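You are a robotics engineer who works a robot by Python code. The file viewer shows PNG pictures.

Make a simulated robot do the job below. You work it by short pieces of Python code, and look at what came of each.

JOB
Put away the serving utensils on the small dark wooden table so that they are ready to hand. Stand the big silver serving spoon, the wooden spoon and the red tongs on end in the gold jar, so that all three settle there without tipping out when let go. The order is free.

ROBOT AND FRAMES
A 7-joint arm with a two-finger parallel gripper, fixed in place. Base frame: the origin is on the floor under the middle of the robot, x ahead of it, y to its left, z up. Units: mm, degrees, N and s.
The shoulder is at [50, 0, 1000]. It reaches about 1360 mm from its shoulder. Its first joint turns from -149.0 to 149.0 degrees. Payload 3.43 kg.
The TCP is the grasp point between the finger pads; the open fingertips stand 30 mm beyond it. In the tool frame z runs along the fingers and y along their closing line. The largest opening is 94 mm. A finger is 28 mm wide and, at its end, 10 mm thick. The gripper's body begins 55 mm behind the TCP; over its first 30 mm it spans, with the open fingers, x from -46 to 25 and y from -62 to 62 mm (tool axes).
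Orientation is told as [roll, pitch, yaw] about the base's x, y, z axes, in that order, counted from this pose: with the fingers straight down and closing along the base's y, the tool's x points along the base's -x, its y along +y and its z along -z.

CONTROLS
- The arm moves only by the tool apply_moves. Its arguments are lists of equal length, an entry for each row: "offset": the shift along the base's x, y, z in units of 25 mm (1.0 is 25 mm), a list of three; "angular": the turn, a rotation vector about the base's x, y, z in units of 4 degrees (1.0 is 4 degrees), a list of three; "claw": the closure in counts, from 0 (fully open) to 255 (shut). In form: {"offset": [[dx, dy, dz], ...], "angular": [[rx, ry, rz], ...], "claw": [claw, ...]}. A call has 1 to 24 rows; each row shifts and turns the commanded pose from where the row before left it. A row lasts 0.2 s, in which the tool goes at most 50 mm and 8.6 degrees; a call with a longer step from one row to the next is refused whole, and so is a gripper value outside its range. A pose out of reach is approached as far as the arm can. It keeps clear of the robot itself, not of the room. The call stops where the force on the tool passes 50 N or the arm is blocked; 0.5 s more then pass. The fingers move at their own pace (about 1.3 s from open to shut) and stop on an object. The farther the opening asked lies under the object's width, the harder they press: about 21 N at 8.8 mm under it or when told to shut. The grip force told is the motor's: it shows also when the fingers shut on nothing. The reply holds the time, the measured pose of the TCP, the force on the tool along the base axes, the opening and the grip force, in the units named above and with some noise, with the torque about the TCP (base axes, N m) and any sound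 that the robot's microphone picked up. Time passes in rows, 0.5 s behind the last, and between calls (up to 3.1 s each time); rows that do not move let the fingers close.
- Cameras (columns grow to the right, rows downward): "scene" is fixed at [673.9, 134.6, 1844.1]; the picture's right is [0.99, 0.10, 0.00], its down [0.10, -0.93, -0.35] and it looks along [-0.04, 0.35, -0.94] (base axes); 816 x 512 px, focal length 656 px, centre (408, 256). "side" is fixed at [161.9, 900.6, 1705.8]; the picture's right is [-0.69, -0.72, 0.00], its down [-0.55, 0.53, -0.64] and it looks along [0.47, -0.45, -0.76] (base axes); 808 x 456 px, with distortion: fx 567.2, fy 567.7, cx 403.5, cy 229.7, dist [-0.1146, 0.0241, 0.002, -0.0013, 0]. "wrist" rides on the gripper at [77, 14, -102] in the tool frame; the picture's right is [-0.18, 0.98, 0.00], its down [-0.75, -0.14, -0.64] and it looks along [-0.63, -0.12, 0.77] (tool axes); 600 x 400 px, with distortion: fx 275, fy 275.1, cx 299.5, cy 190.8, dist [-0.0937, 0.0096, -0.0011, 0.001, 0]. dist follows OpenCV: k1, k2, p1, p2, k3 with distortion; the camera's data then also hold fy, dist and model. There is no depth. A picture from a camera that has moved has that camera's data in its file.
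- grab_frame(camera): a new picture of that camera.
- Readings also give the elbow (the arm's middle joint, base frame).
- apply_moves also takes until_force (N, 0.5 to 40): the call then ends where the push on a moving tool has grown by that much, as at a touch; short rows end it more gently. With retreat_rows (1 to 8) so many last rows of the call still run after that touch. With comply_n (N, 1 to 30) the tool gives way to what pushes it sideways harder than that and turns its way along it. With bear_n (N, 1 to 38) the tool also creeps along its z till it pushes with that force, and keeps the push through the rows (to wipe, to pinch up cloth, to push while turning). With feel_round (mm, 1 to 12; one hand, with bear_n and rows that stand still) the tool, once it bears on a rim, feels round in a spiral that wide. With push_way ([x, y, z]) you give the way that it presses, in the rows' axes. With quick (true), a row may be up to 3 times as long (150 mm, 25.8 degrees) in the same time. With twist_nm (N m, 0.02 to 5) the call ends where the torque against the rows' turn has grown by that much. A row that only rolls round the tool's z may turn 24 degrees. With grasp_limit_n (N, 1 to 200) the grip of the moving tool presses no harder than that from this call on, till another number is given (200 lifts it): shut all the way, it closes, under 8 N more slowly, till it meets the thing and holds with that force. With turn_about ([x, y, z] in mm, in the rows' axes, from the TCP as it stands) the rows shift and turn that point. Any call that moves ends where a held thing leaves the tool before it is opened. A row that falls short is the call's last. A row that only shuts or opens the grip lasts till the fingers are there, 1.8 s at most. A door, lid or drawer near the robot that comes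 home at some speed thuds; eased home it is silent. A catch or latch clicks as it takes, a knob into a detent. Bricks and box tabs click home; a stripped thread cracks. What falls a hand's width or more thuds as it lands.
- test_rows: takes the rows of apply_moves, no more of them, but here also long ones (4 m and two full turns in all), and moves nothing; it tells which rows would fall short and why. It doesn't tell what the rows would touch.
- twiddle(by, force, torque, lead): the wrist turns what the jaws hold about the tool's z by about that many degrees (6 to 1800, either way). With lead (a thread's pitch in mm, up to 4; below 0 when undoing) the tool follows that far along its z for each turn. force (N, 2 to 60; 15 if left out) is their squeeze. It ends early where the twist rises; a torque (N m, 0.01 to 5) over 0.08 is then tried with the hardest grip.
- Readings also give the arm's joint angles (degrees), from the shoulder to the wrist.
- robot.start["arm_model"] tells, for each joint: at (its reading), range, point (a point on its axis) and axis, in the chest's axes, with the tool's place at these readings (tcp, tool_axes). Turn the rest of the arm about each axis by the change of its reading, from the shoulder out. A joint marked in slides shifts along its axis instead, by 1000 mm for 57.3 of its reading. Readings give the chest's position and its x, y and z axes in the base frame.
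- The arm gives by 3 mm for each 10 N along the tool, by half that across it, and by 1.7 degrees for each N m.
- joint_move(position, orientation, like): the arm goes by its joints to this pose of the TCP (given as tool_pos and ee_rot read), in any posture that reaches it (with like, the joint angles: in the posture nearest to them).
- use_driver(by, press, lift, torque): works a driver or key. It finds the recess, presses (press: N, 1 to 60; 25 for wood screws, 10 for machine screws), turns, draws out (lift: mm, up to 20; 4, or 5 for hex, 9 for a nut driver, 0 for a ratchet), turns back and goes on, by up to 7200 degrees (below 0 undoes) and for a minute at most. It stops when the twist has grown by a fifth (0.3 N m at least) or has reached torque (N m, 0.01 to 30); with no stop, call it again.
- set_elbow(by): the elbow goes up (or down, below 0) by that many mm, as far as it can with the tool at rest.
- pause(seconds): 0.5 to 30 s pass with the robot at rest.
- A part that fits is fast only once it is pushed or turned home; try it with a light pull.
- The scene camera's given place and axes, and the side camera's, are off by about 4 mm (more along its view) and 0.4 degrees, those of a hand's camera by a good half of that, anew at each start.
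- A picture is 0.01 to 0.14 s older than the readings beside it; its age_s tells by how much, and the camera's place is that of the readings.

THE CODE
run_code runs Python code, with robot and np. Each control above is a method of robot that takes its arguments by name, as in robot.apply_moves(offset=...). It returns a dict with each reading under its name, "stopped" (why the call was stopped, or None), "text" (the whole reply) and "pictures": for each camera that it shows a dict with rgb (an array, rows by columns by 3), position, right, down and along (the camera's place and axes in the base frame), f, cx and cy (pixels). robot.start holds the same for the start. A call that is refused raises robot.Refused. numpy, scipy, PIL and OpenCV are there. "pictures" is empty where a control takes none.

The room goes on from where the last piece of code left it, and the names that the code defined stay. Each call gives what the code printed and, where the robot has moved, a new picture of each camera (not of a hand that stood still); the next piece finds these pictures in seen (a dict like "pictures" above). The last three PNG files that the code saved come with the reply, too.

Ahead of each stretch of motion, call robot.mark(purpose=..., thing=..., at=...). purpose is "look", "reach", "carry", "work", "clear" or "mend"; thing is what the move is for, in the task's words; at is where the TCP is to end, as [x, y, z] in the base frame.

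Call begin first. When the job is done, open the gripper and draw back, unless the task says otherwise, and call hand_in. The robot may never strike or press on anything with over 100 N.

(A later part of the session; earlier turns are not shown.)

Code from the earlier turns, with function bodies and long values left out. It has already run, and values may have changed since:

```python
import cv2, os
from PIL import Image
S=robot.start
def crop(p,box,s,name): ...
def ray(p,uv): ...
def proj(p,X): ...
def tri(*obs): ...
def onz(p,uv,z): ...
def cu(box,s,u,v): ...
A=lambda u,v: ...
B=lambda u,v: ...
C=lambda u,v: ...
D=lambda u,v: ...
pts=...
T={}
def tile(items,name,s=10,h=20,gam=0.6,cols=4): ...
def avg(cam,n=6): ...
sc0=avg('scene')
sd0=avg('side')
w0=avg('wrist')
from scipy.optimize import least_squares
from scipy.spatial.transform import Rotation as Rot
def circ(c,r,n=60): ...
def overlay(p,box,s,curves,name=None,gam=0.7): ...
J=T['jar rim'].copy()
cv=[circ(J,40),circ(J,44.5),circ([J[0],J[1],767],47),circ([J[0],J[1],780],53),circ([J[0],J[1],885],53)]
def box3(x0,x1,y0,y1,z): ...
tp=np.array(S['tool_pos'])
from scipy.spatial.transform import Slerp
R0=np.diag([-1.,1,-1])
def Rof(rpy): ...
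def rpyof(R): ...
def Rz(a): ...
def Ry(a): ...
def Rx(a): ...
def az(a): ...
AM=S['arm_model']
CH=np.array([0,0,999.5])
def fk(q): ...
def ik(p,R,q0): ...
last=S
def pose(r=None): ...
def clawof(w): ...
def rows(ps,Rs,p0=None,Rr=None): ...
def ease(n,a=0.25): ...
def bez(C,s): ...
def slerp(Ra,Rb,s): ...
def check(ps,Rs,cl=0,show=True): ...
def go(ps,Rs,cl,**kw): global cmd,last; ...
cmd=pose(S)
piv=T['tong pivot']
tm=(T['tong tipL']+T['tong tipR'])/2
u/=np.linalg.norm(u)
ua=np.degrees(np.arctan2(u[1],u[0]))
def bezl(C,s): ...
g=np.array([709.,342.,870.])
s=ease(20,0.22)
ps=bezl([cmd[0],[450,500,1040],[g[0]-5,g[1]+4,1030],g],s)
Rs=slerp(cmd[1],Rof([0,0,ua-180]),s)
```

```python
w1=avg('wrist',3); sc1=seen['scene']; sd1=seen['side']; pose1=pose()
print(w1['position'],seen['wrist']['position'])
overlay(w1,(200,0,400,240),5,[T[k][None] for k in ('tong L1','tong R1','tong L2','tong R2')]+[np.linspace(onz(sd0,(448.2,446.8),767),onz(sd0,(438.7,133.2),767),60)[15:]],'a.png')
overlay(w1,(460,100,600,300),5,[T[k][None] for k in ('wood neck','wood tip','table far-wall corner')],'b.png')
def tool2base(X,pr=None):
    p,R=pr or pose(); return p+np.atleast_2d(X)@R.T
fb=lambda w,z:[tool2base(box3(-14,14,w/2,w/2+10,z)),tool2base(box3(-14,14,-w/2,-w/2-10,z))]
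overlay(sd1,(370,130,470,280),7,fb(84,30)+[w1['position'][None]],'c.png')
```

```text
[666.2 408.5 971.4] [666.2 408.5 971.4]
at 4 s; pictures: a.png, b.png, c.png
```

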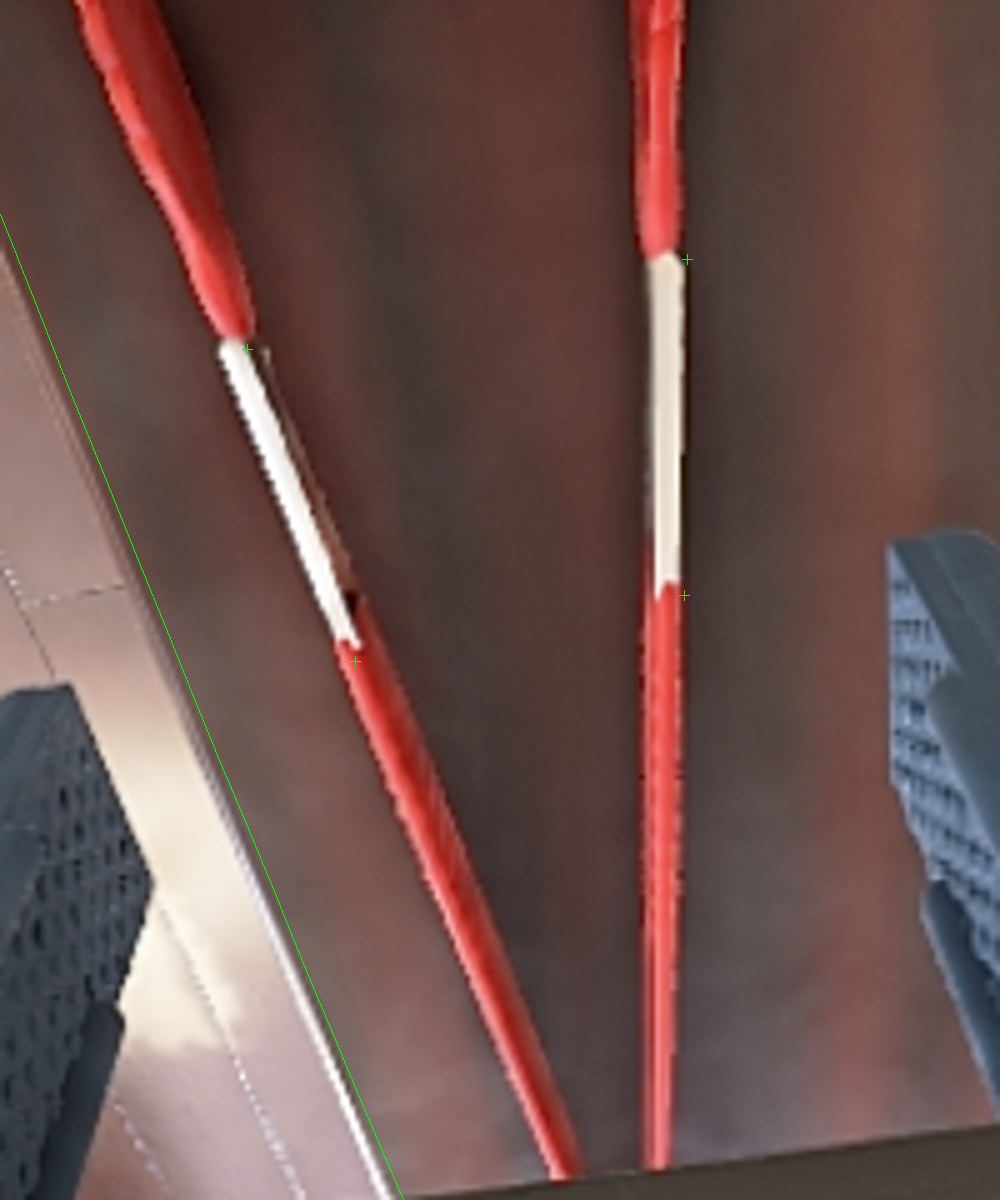

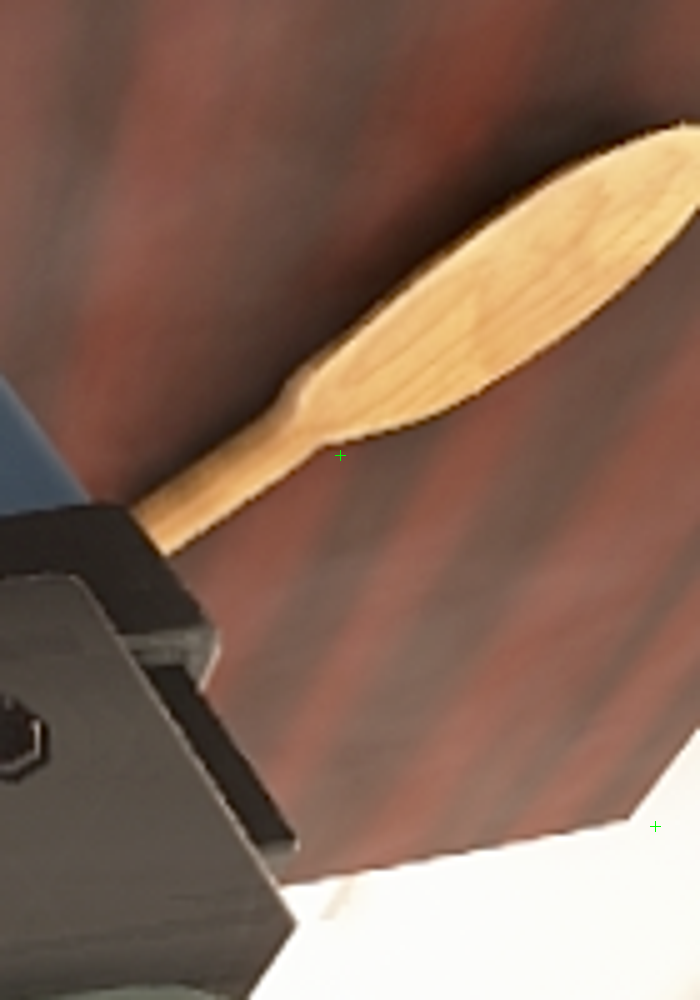

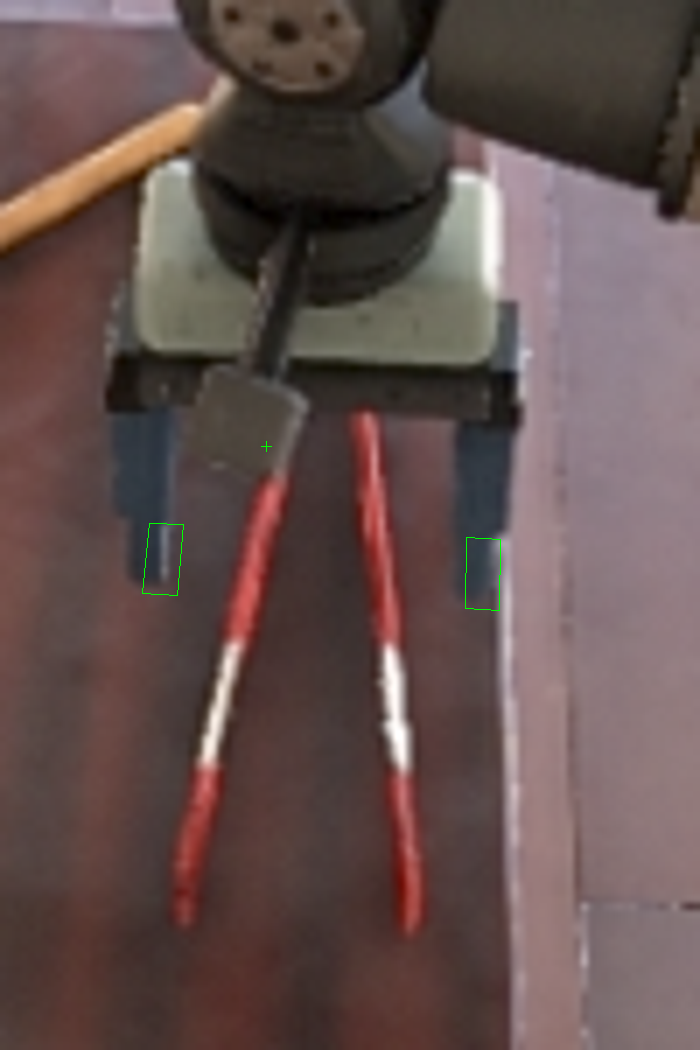

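```python
E=lambda u,v:cu((200,0),5,u,v)
F=lambda u,v:cu((460,100),5,u,v)
views={'sc':('scene',sc0),'sd':('side',sd0),'w0':('wrist',w0),'w1':('wrist',w1)}
OBS={}
for k,(a,b) in pts.items():
    if not k.startswith('table'): OBS[k]=[('sc',a,0.8),('sd',b,0.8)]
OBS['wood tip']=[('sc',pts['wood tip'][0],2),('sd',pts['wood tip'][1],2)]
OBS['table1']=[('sc',(747,382.6),.5),('sd',(269.4,131.3),.5),('w1',F(629,819),.7)]
OBS['table2']=[('sc',(434.6,69.5),.5),('sd',(190.8,438.6),.6)]
OBS['table3']=[('sc',(252,197),.6),('sd',(448.2,446.8),.6),('w0',(257.7,163),.7)]
OBS['tong L1'].append(('w1',E(238,340),1.5));OBS['tong R1'].append(('w1',E(667,252),1.5))
OBS['tong L2'].append(('w1',E(349,642),1.5));OBS['tong R2'].append(('w1',E(668,583),1.5))
OBS['wood neck'].append(('w1',F(308,418),2))
KN=[]
X=tp+[0,0,-29]; KN.append(('sc',X,proj(sc0,tp+[0,0,-30])[0]+[-3.2,-1.5],.8))
X=tool2base([13,0,29],pose1)[0]; KN.append(('sd',X,proj(sd0,tool2base([14,0,30],pose1))[0]+[-1.4,-1.9],.8))
X=tp+[-13,0,-29]; KN.append(('w0',X,proj(w0,tp+[-14,0,-30])[0]+[-2.7,2],2))
CI={'scene':0,'side':1,'wrist':2}
def corr(p,e):
    q=dict(p); M=np.array([p['right'],p['down'],p['along']]).T
    q['position']=np.array(p['position'])+M@e[:3]; M=M@Rot.from_rotvec(np.radians(e[3:])).as_matrix()
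    q['right'],q['down'],q['along']=M.T; return q
def BA():
    global EC,ZT,PT,VW
    ks=list(OBS); X0=[tri(*[(views[v][1],uv) for v,uv,_ in OBS[k]])[0] for k in ks]
    wv=[v for v in views if views[v][0]=='wrist']
    def un(x):
        e=x[:18].reshape(3,6); zt=x[18]; ew=x[19:19+6*len(wv)].reshape(-1,6); Xs=x[19+6*len(wv):].reshape(-1,3)
        V={v:corr(p,e[CI[c]]+(ew[wv.index(v)] if v in wv else 0)) for v,(c,p) in views.items()}
        return e,zt,ew,Xs,V
    def f(x):
        e,zt,ew,Xs,V=un(x)
        r=[(e/np.array([[3,3,5,.3,.3,.3]]*2+[[1.8,1.8,2.5,.2,.2,.2]])).ravel(),(ew/[.4,.4,.4,.1,.1,.1]).ravel()]
        for k,X in zip(ks,Xs):
            for v,uv,sg in OBS[k]: r.append((proj(V[v],X)[0]-uv)/sg)
            if k.startswith('table'): r.append([(X[2]-zt)/.3])
        for v,X,uv,sg in KN: r.append((proj(V[v],X)[0]-uv)/sg)
        return np.concatenate(r)
    o=least_squares(f,np.r_[np.zeros(18),767,np.zeros(6*len(wv)),np.ravel(X0)],loss='soft_l1',f_scale=1.5)
    EC,ZT,ew,Xs,VW=un(o.x); PT=dict(zip(ks,Xs))
    cov=np.linalg.inv(o.jac.T@o.jac)
    print(np.round(EC,2).tolist(),'\ntable',ZT,np.sqrt(cov[18,18]),'cost',o.cost)
    for k in ks: print(k,PT[k])
BA()
def cal(cam,p=None): return corr(p or seen[cam],EC[CI[cam]])
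```

```text
[[0.49, 0.13, 1.84, -0.11, 0.09, 0.15], [0.81, 0.65, 0.35, -0.12, 0.09, -0.08], [1.07, 0.53, 0.63, -0.03, 0.12, -0.07]] 
table 760.183158271273 2.176676501708034 cost 5.5768516332572
silver end [738.8 484.2 766.7]
silver neck [903.4 574.8 780.7]
silver tip [977.3 616.6 772.4]
wood end [933.8 177.  768.4]
wood neck [942.1 391.6 772.3]
wood tip [946.1 475.1 776. ]
tong tipL [626.1 384.  776.4]
tong tipR [674.5 430.4 774.4]
tong L1 [667.3 346.  781.1]
tong R1 [709.1 385.5 781. ]
tong L2 [700.3 317.1 786.6]
tong R2 [734.9 349.9 785.6]
tong pivot [826.7 216.9 792.1]
jar rim [504.7 597.6 924.5]
table1 [1210.9  371.1  760.2]
table2 [648.  931.3 760.2]
table3 [340.6 622.1 760.2]
at 4 s; pictures: none, as the robot has not moved
```

```python
ringend=onz(VW['sc'],C(979,1174),776); print(ringend)
gT=np.array([713.0,338.6,796.5]); RT=Rof([0,0,-47.2])
s=ease(6,0.4)
ps=bezl([cmd[0],gT+[0,0,35],gT],s); Rs=slerp(cmd[1],RT,s)
robot.mark(purpose='reach',thing='red tongs',at=gT.tolist())
ps=np.vstack([ps,gT,gT]); Rs=list(Rs)+[RT,RT]
go(ps,Rs,[clawof(w) for w in (82,80,78,76,76,76)]+[255,255])
```

```text
[841.8 200.4 776. ]
clock: 7.0
tool_pos: [713.3, 336.1, 795.8]
ee_rot: [0.2, 0.1, -47.2]
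ft_force: [-0.2, -0.3, 0.2]
mean force: [-0.01, -0.12, 0.49]
torque: [-0.02, 0.05, 0.03]
opening: 3.4
grip_force: 21.7
joint angles: [-26.9, 89.8, 7.0, 7.0, 0.2, -89.6, 74.2]
elbow: [625.5, 293.1, 996.2]
joints allow a turn about the tool's z of: [90.0, -240.0]
chest position: [-0.2, 0.3, 999.9]
chest axes: [[1.0, 0.0, 0.0], [0.0, 1.0, 0.0], [0.0, 0.0, 1.0]]
err [ 0.3 -2.5 -0.7] [ 0.2 -0.1 -0. ] stopped None
at 7 s; pictures: scene, wrist, side
```

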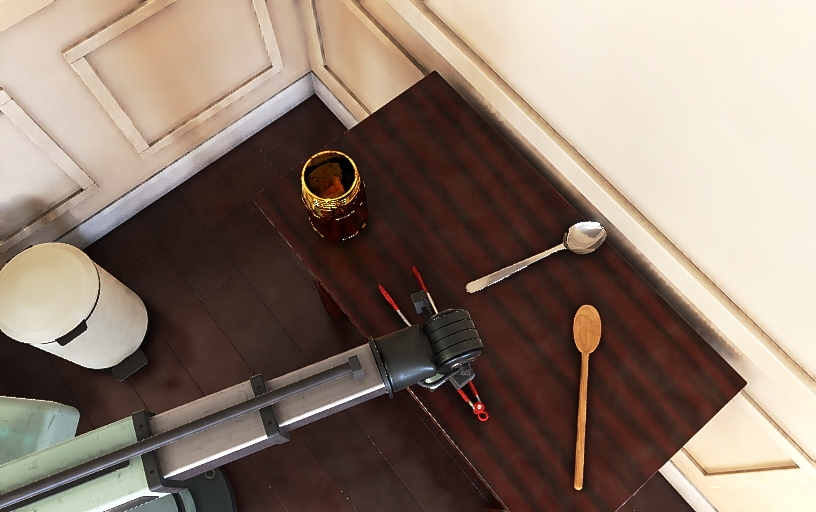

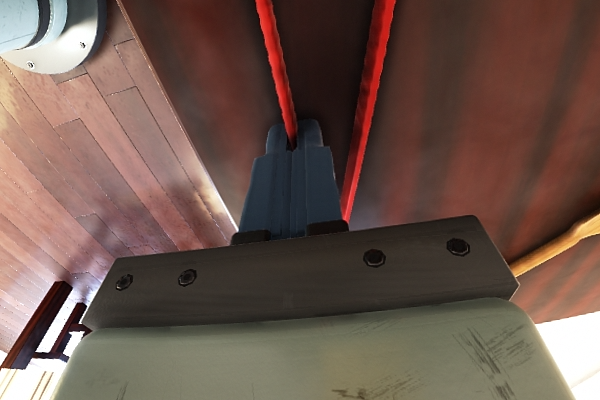

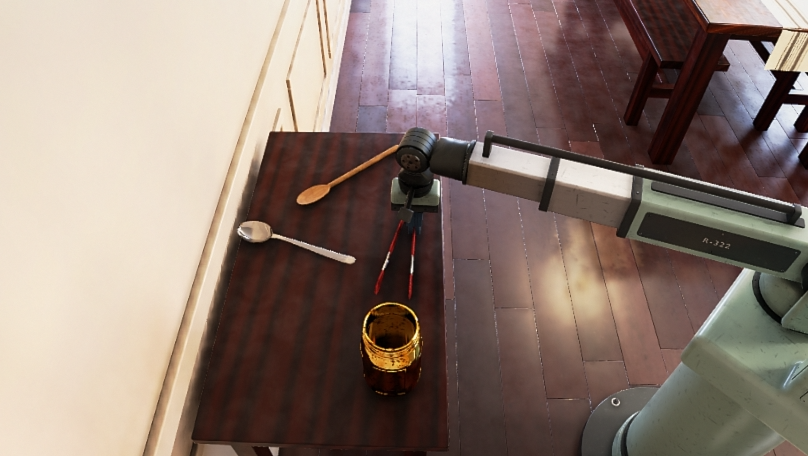

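```python
sc2=cal('scene');sd2=cal('side');w2=cal('wrist')
overlay(sc2,(360,250,510,430),6,[],'a.png')
overlay(sd2,(360,190,450,310),9,[],'b.png')
overlay(w2,(210,0,430,250),4,[],'c.png')
```

```text
at 7 s; pictures: a.png, b.png, c.png
```

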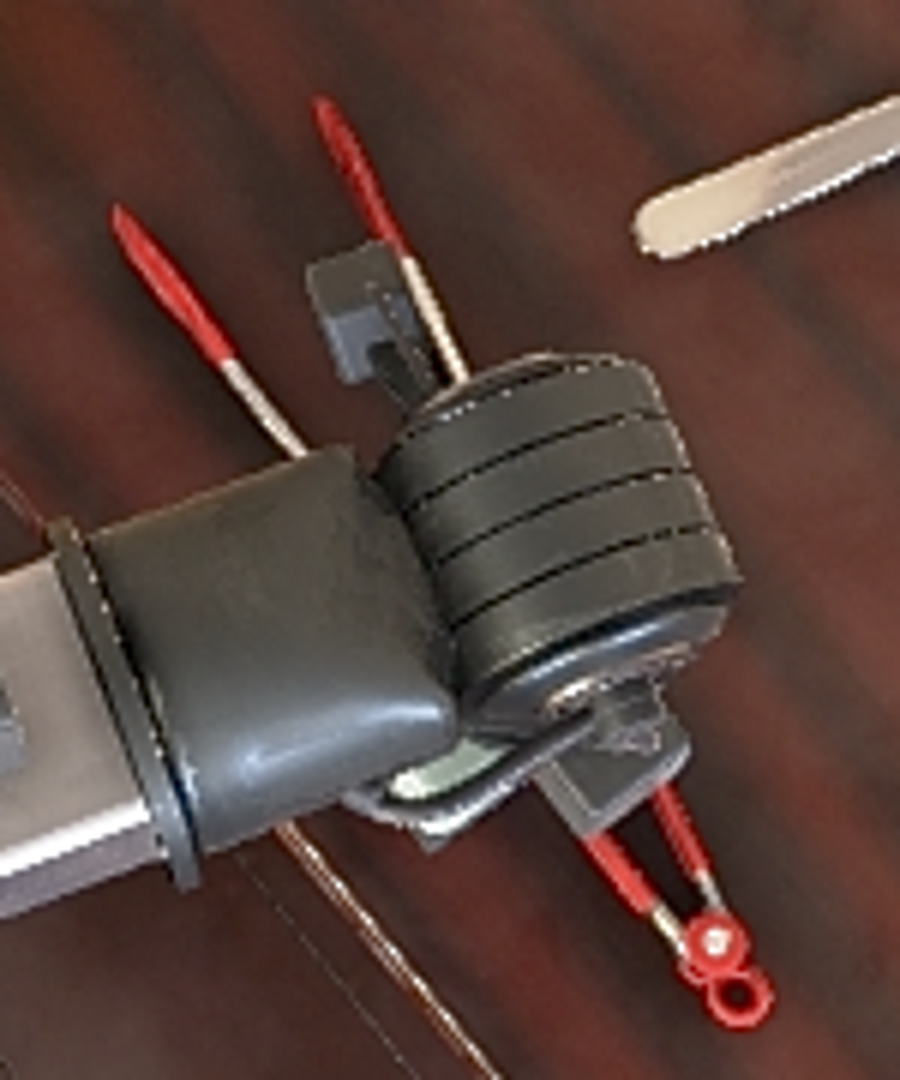

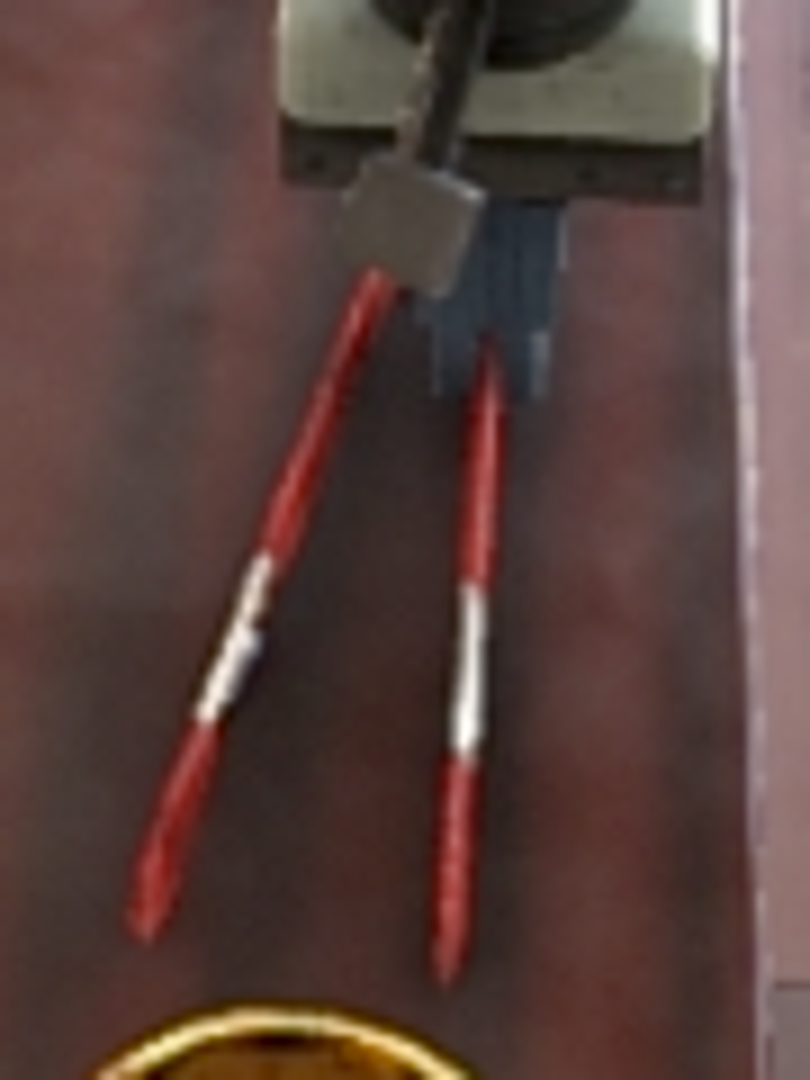

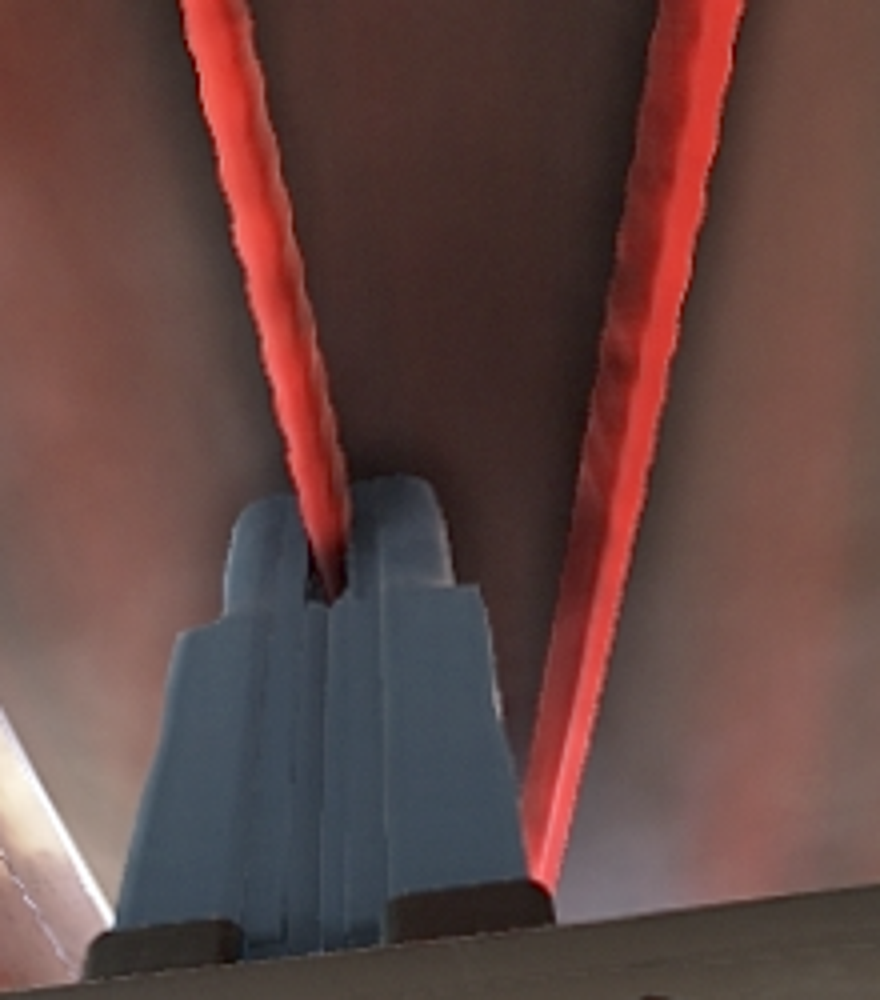

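```python
A=lambda u,v:cu((360,250),6,u,v)
B=lambda u,v:cu((360,190),9,u,v)
def base2tool(X,pr=None):
    p,R=pr or pose(); return (np.array(X)-p)@R
for k,(a,b) in {'tipL':(A(116,205),B(447,987)),'tipR':(A(320,98),B(140,945)),'L1':(A(228,365),B(465,757)),'R1':(A(408,260),B(205,720))}.items():
    X,r=tri((sc2,a),(sd2,b)); print(k,X,r,base2tool(X))
for k,X in {'pivot':onz(sc2,A(716,941),792),'ring end':onz(sc2,A(752,1024),776),'L2':onz(sd2,B(476,587),786),'R2':onz(sd2,B(263,557),786)}.items(): print(k,X,base2tool(X))
E=lambda u,v:cu((210,0),4,u,v)
for uv in [(210,0),(325,560),(722,0),(550,880)]: print(base2tool(onz(w2,E(*uv),785)))
```

```text
tipL [589.9 474.3 776.7] [1.4, 1.4] [185.2   3.3  19.4]
tipR [644.8 513.6 773.7] [0.9, 0.9] [176.7  70.2  22.6]
L1 [627.8 430.4 780.5] [0.1, 0.1] [127.3   1.2  15.5]
R1 [674.9 465.7 781. ] [0.2, 0.2] [121.1  59.8  15.2]
pivot [772.1 284.5 792. ] [-77.8   8.    3.7]
ring end [784.4 266.1 776. ] [-99.7   4.5  19.6]
L2 [657.1 398.4 786. ] [83.9  1.1 10. ]
R2 [696.7 427.5 786. ] [78.3 49.9 10.1]
[71.4  1.  10.9]
[14.3 -0.3 10.8]
[63.5 45.6 11.1]
[-44.3  21.7  10.8]
at 7 s; pictures: none, as the robot has not moved
```

```python
p0,Rc=cmd
gT=p0+Rc@[90,0.5,0]
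s=ease(5,0.4)
ps=np.vstack([p0,bezl([p0,gT],s),gT,gT]); Rs=[Rc]*len(ps)
robot.mark(purpose='mend',thing='red tongs',at=gT.tolist())
go(ps,Rs,[clawof(16)]*7+[255])
```

```text
clock: 9.7
tool_pos: [652.8, 403.7, 796.3]
ee_rot: [0.2, 0.0, -47.3]
ft_force: [-0.9, 0.0, -0.1]
mean force: [-0.03, -0.19, 0.01]
torque: [-0.05, -0.05, -0.05]
opening: 3.7
grip_force: 21.3
joint angles: [-33.8, 89.7, 6.5, 6.4, 0.1, -89.5, 81.1]
elbow: [570.6, 348.3, 994.6]
joints allow a turn about the tool's z of: [90.0, -250.0]
chest position: [-0.2, 0.3, 999.9]
chest axes: [[1.0, 0.0, 0.0], [0.0, 1.0, 0.0], [0.0, 0.0, 1.0]]
err [0.3 1.2 0.3] [-0.1 -0.1 -0.1] stopped None
at 10 s; pictures: scene, wrist, side
```

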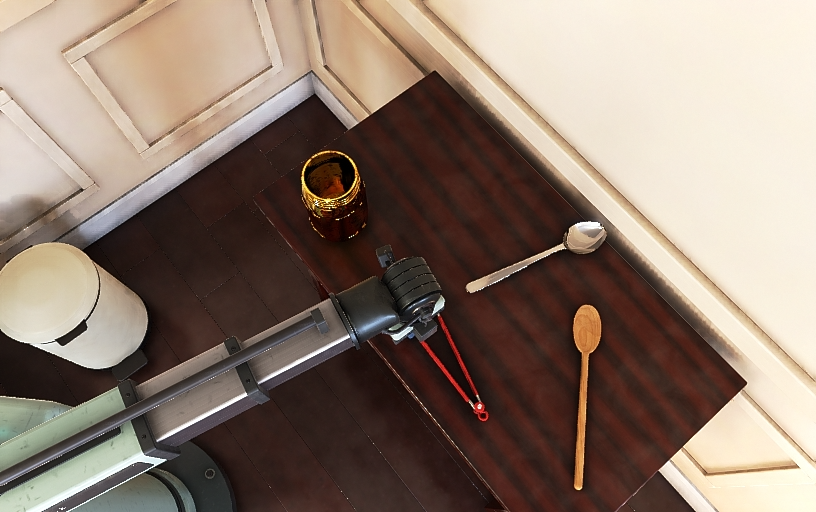

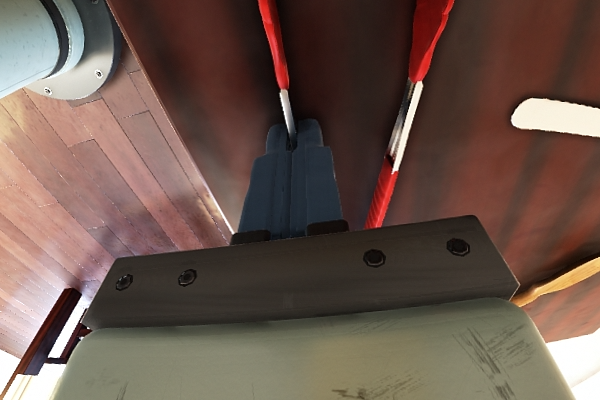

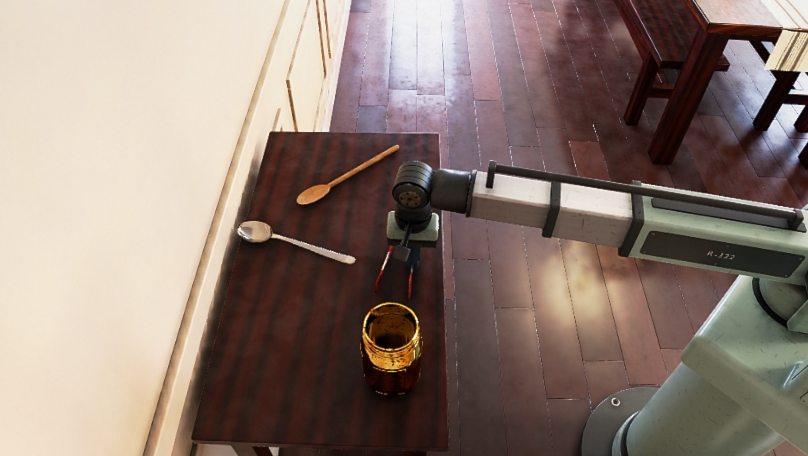

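```python
w3=seen['wrist']; pose3=pose(); sc3=cal('scene')
ringT=base2tool(onz(sc2,A(752,1024),776)); print(ringT)
tipsT=base2tool([(589.9+644.8)/2,(474.3+513.6)/2,775.5]); print(tipsT)
def frame(a,n):
    a=np.array(a,float); a/=np.linalg.norm(a); n=np.array(n,float); n=n-a*(a@n); n/=np.linalg.norm(n); return np.c_[a,np.cross(n,a),n]
def leanv(azd,deg): return az(azd)*np.sin(np.radians(deg))+np.array([0,0,np.cos(np.radians(deg))])
J=PT['jar rim'].copy()
phi=95
RF=frame(leanv(phi,9),az(phi))@frame(tipsT-ringT,[0,0,1]).T
foot=J-8*az(phi); foot[2]=950
pF=foot-RF@ringT; print(pF,rpyof(RF))
s=ease(22,0.25)
p0,Rc=cmd
ps=bezl([p0,p0+[0,0,200],[620,440,1165],pF+[15,-25,15],pF],s)
sr=np.clip((s-0.04)/0.9,0,1); sr=0.5*sr+0.5*(3*sr**2-2*sr**3)
Rs=slerp(Rc,RF,sr)
check(ps,Rs,255)
for p,R in zip(ps,Rs):
    f=p+R@ringT; t=p+R@tipsT; print(f,round(np.linalg.norm((f-J)[:2])),t,round(np.linalg.norm((t-J)[:2])))
```

```text
[-190.3    3.3   20.3]
[90.4 35.1 20.9]
[ 480.   596.5 1139.6] [ 35.7  79.  -48.8]
max step 30.402311475393045 7.189094926534835
[652.5 402.5 798.7] [-33.7  89.9   6.4   6.4   0.1 -89.8  80.9]
[652.5 402.5 807. ] [-33.7  90.6   6.4   6.4   0.1 -90.4  80.9]
[652.3 402.7 820.8] [-33.6  91.7   6.4   6.4   0.6 -91.4  81. ]
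[651.9 403.2 840.2] [-33.1  93.2   6.4   6.4   2.6 -92.5  81.2]
[650.8 404.4 865. ] [-32.4  95.1   6.4   6.4   5.8 -93.7  81.8]
[648.8 406.7 895.2] [-31.3  97.4   6.3   6.3  10.4 -94.8  83. ]
[645.8 410.1 925.3] [-30.2  99.4   6.3   6.3  15.8 -95.6  84.6]
[641.5 414.7 955. ] [-29.2 101.3   6.2   6.2  21.8 -95.9  86.7]
[635.9 420.9 984.3] [-28.2 103.    6.1   6.1  28.  -95.6  89.3]
[ 628.7  428.9 1012.7] [-27.5 104.4   6.    6.   34.4 -94.6  92.1]
[ 619.6  438.8 1039.9] [-27.2 105.6   5.8   5.8  40.8 -92.8  95.1]
[ 608.4  451.  1065.4] [-27.2 106.6   5.5   5.5  46.7 -90.1  98.1]
[ 595.1  465.6 1088.5] [-27.8 107.2   5.2   5.2  52.2 -86.7 101. ]
[ 579.6  482.5 1108.4] [-28.9 107.7   4.9   4.9  57.  -82.5 103.5]
[ 562.2  501.5 1124.5] [-30.6 107.8   4.5   4.5  61.2 -77.7 105.5]
[ 543.4  522.2 1136.3] [-32.8 107.7   4.2   4.2  64.5 -72.6 106.9]
[ 523.6  544.2 1143.5] [-35.3 107.3   3.9   3.9  67.2 -67.3 107.8]
[ 507.2  562.7 1145.8] [-37.6 106.8   3.7   3.7  68.9 -63.2 108.1]
[ 494.7  577.4 1145.2] [-39.5 106.4   3.6   3.6  69.4 -60.5 108.2]
[ 486.1  588.  1143.1] [-40.8 106.2   3.5   3.5  68.9 -59.2 108.5]
[ 481.3  594.4 1140.8] [-41.5 106.    3.5   3.5  68.6 -58.5 108.6]
[ 480.   596.5 1139.6] [-41.8 105.9   3.5   3.5  68.6 -58.2 108.6]
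every row is in reach
[784.3 265.2 778.1] 434 [616.9 492.7 778.1] 154
[784.3 265.2 786.4] 434 [616.8 492.7 786.4] 154
[783.7 265.2 798.8] 434 [616.9 493.2 800.9] 153
[781.4 265.1 811.8] 433 [617.2 494.7 823.8] 152
[777.2 265.7 826.8] 429 [617.5 497.2 854.2] 151
[770.2 268.3 842.6] 423 [617.7 500.8 892.6] 149
[761.  273.6 856.4] 413 [617.6 504.9 932.1] 146
[749.4 282.2 868.7] 399 [617.  509.3 972.2] 143
[735.4 294.8 880.1] 381 [ 615.6  513.9 1012.2] 139
[718.9 311.6 891.2] 357 [ 613.1  518.8 1051.5] 134
[700.1 332.9 902.3] 329 [ 609.2  524.3 1089.1] 128
[679.1 358.4 913.5] 296 [ 603.4  530.8 1124.1] 119
[656.1 387.7 924.6] 259 [ 595.5  538.6 1155.6] 108
[631.5 420.1 935. ] 218 [ 585.2  548.1 1182.6] 95
[605.9 454.5 944.1] 175 [ 572.6  559.5 1204.3] 78
[580.  489.7 951.2] 132 [ 558.   572.8 1220.3] 59
[554.5 524.5 955.6] 88 [ 541.8  588.1 1230.5] 38
[534.3 551.8 956.6] 55 [ 527.7  602.  1234.5] 24
[520.1 570.5 955.6] 31 [ 516.2  614.5 1234.6] 21
[511.5 581.1 953.5] 18 [ 507.6  625.1 1232.5] 28
[506.7 587.5 951.1] 10 [ 502.9  631.5 1230.1] 34
[505.4 589.6 950. ] 8 [ 501.5  633.6 1229. ] 36
at 10 s; pictures: scene, wrist, side
```

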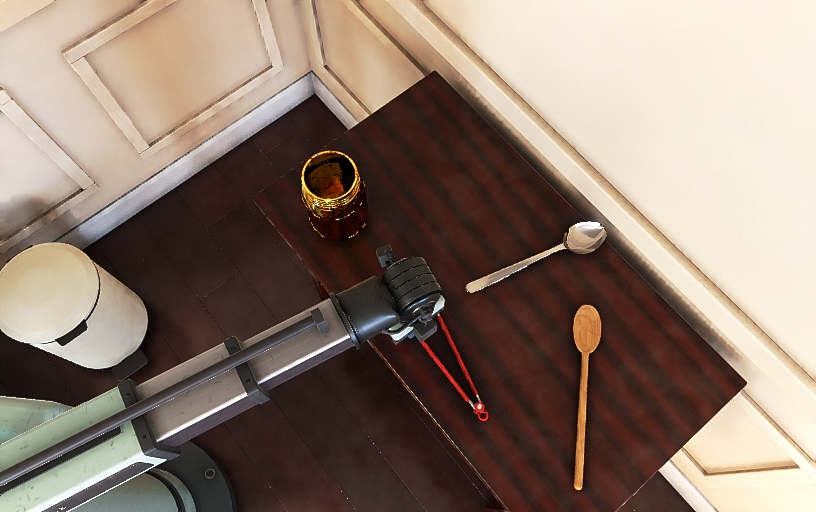

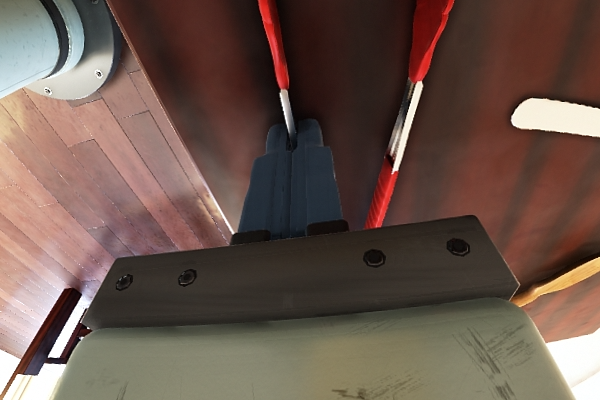

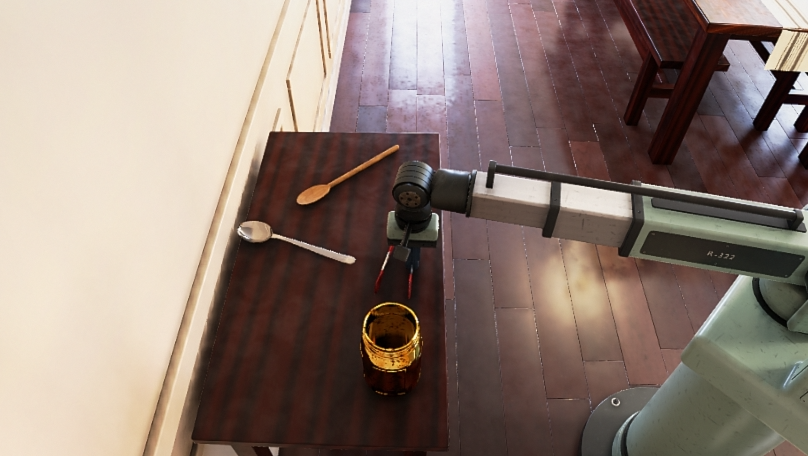

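```python
robot.mark(purpose='carry',thing='red tongs',at=(pF+[0,0,-185]).tolist())
go(ps,Rs,255)
sc4=cal('scene');sd4=cal('side');w4=cal('wrist')
cv=[circ(J,40),tool2base(ringT),tool2base([94,2,20]),tool2base([86,69,21]),tool2base([-168,7,4])]
Image.fromarray(np.hstack([overlay(sc4,(250,0,400,250),4,cv),overlay(sd4,(310,160,460,410),4,cv)])).save('a.png')
overlay(w4,(0,0,600,400),2,cv[:2],'b.png')
```

```text
clock: 14.4
tool_pos: [477.8, 598.7, 1140.9]
ee_rot: [34.3, 79.0, -50.1]
ft_force: [-1.0, 0.6, -0.8]
torque: [0.0, 0.02, 0.0]
opening: 3.6
grip_force: 21.1
joint angles: [-42.1, 106.1, 3.6, 3.6, 68.2, -58.2, 109.1]
elbow: [426.3, 338.8, 1144.4]
joints allow a turn about the tool's z of: [60.0, -280.0]
chest position: [-0.2, 0.3, 999.9]
chest axes: [[1.0, 0.0, 0.0], [0.0, 1.0, 0.0], [0.0, 0.0, 1.0]]
err [-2.2  2.2  1.3] [-0.2  0.2  0.1] stopped None
at 14 s; pictures: scene, wrist, side, a.png, b.png
```

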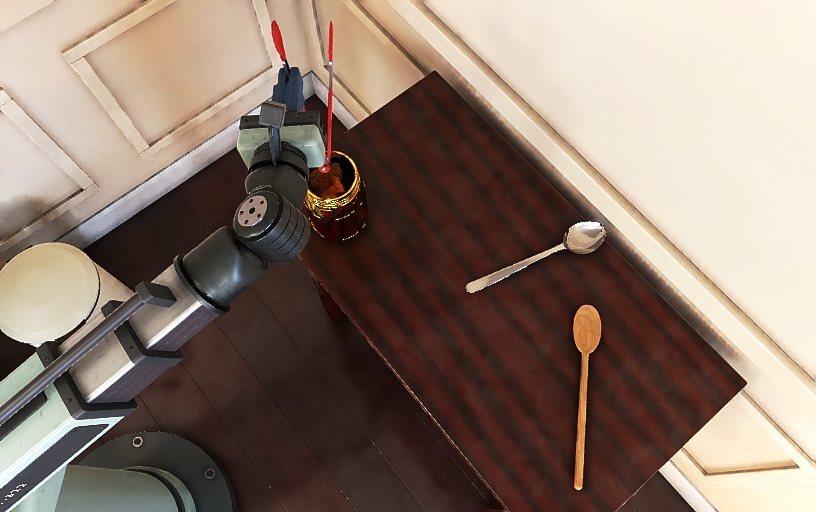

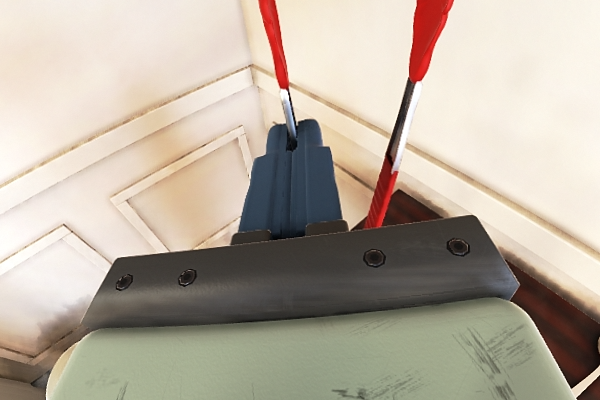

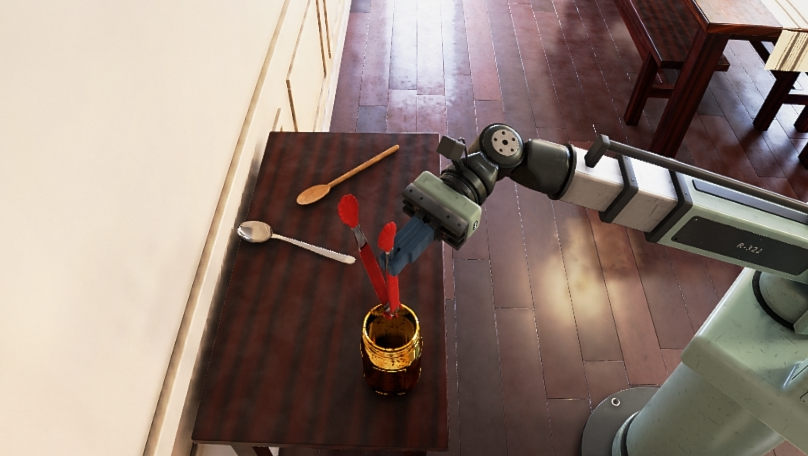

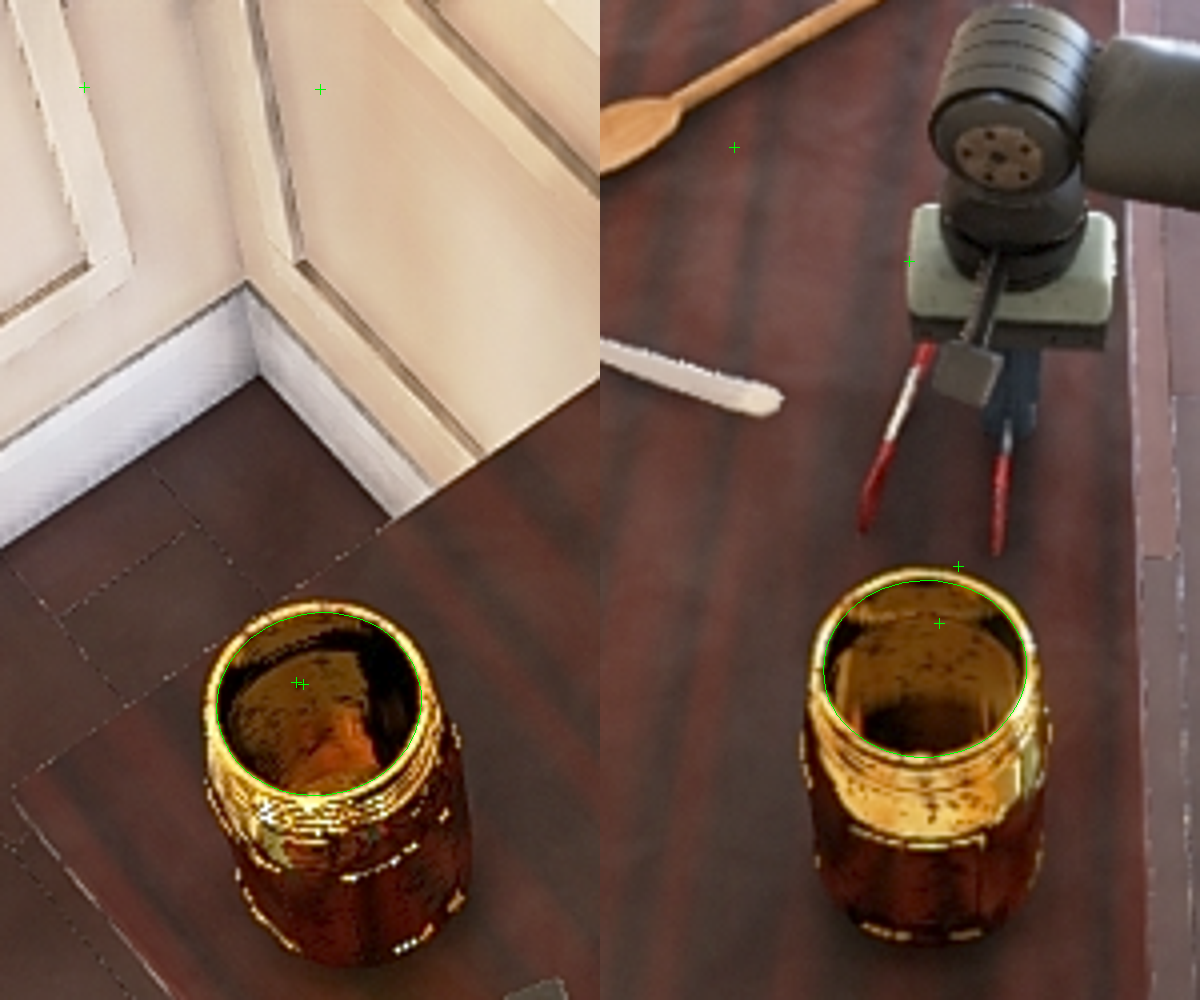

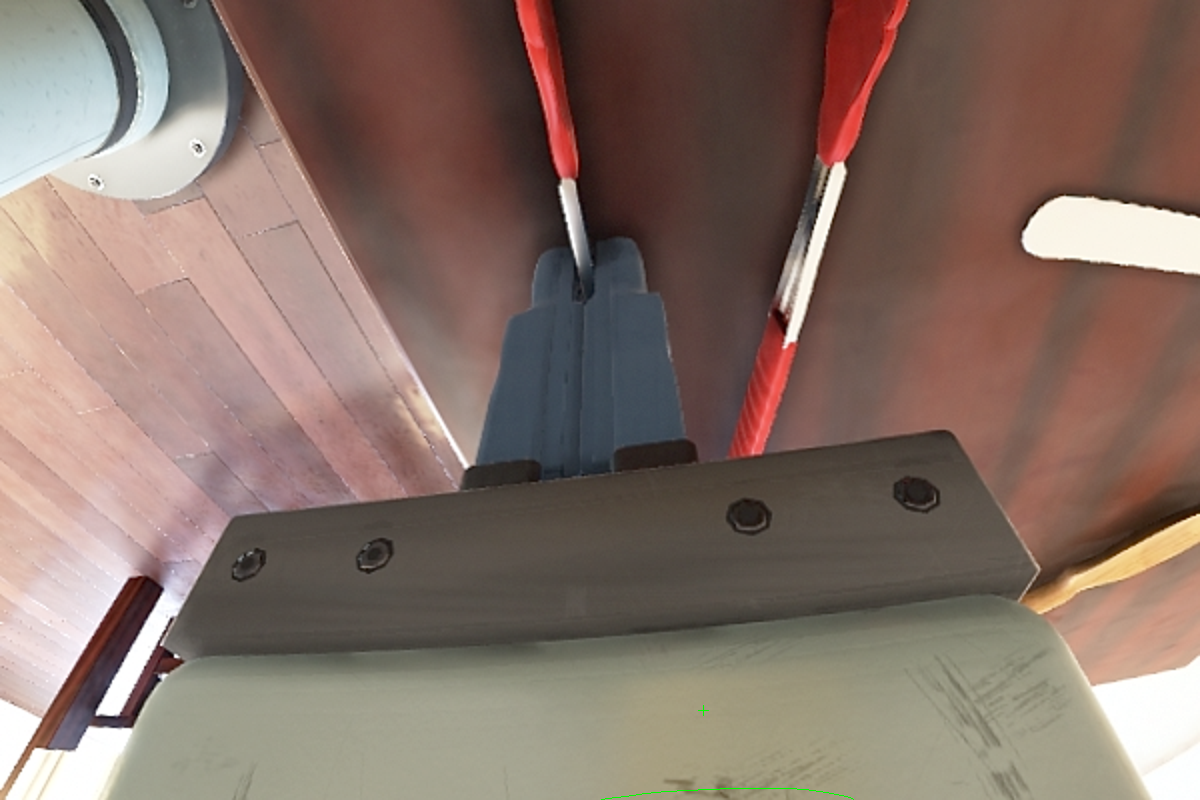

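```python
def grab(cam): return cal(cam,robot.grab_frame(camera=cam)['pictures'][cam])
sc4=cal('scene');sd4=cal('side');w4=cal('wrist')
Image.fromarray(np.hstack([overlay(sc4,(250,0,400,250),4,cv),overlay(sd4,(310,160,460,410),4,cv)])).save('a.png')
camT=base2tool(w1['position'],pose1); print(camT, base2tool(w3['position'],pose3), base2tool(seen['wrist']['position']), base2tool(last['pictures']['wrist']['position']) if last['pictures'] else None)
```

```text
[  77.5   14.1 -100.8] [  75.7   14.7 -101.7] [  76.2   14.7 -102.4] None
at 14 s; pictures: a.png
```

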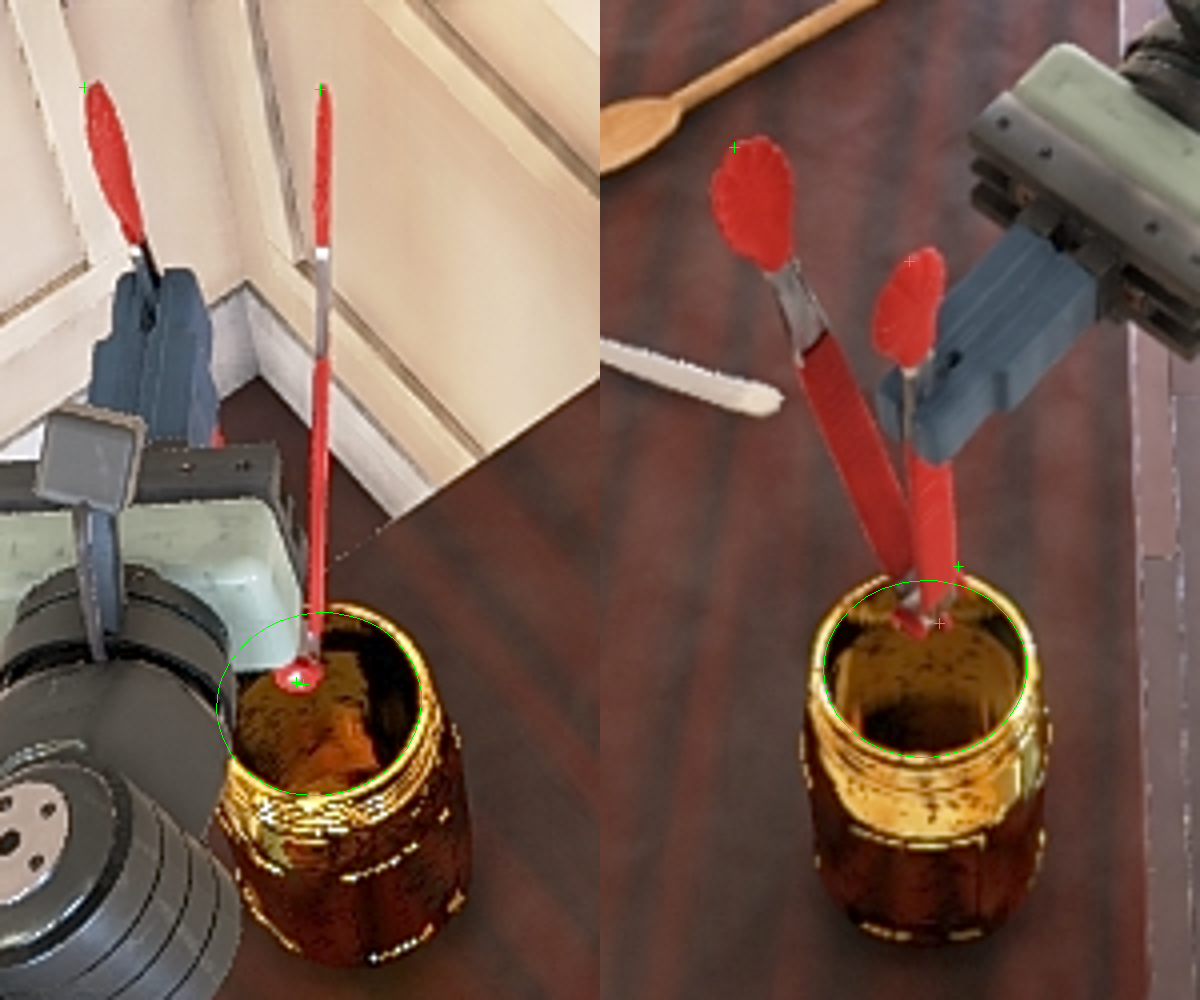

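```python
p0,Rc=cmd
foot=J-11*az(phi); foot[2]=783
p1=foot-RF@ringT
s=ease(10,0.3)
go(bezl([p0,p1],s),slerp(Rc,RF,s),255)
if last['stopped'] is None and np.linalg.norm(last['ft_force'])<3:
    p0,Rc=cmd
    go([p0+[0,0,-2.5*i] for i in range(1,10)],[Rc]*9,255,until_force=2.5)
print(tool2base(ringT))
sc5=grab('scene');sd5=grab('side')
cv=[circ(J,40),tool2base([94,2,20]),tool2base([86,69,21])]
Image.fromarray(np.hstack([overlay(sc5,(260,80,400,250),5,cv),overlay(sd5,(320,240,460,410),5,cv)])).save('a.png')
```

```text
clock: 16.9
tool_pos: [481.5, 594.1, 973.4]
ee_rot: [36.6, 78.9, -47.7]
ft_force: [-0.7, -0.1, -2.5]
torque: [0.0, 0.06, 0.01]
opening: 3.6
grip_force: 20.7
joint angles: [-41.5, 90.4, 2.9, 2.9, 78.7, -54.2, 90.2]
elbow: [426.5, 332.3, 1004.2]
joints allow a turn about the tool's z of: [80.0, -260.0]
chest position: [-0.2, 0.3, 999.9]
chest axes: [[1.0, 0.0, 0.0], [0.0, 1.0, 0.0], [0.0, 0.0, 1.0]]
err [1.3 0.6 0.8] [ 0.  -0.2  0.2] stopped None
clock: 19.0
tool_pos: [482.7, 593.4, 950.7]
ee_rot: [36.9, 78.8, -47.4]
ft_force: [-0.3, 0.7, -0.4]
torque: [-0.03, 0.06, -0.01]
opening: 3.6
grip_force: 20.9
joint angles: [-41.4, 88.2, 2.9, 2.9, 80.3, -53.8, 87.5]
elbow: [422.7, 334.1, 982.2]
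joints allow a turn about the tool's z of: [80.0, -260.0]
chest position: [-0.2, 0.3, 999.9]
chest axes: [[1.0, 0.0, 0.0], [0.0, 1.0, 0.0], [0.0, 0.0, 1.0]]
err [ 2.5 -0.1  0.6] [-0.  -0.3  0.2] stopped None
[[509.2 586.5 761.2]]
at 19 s; pictures: scene, wrist, side, a.png
```

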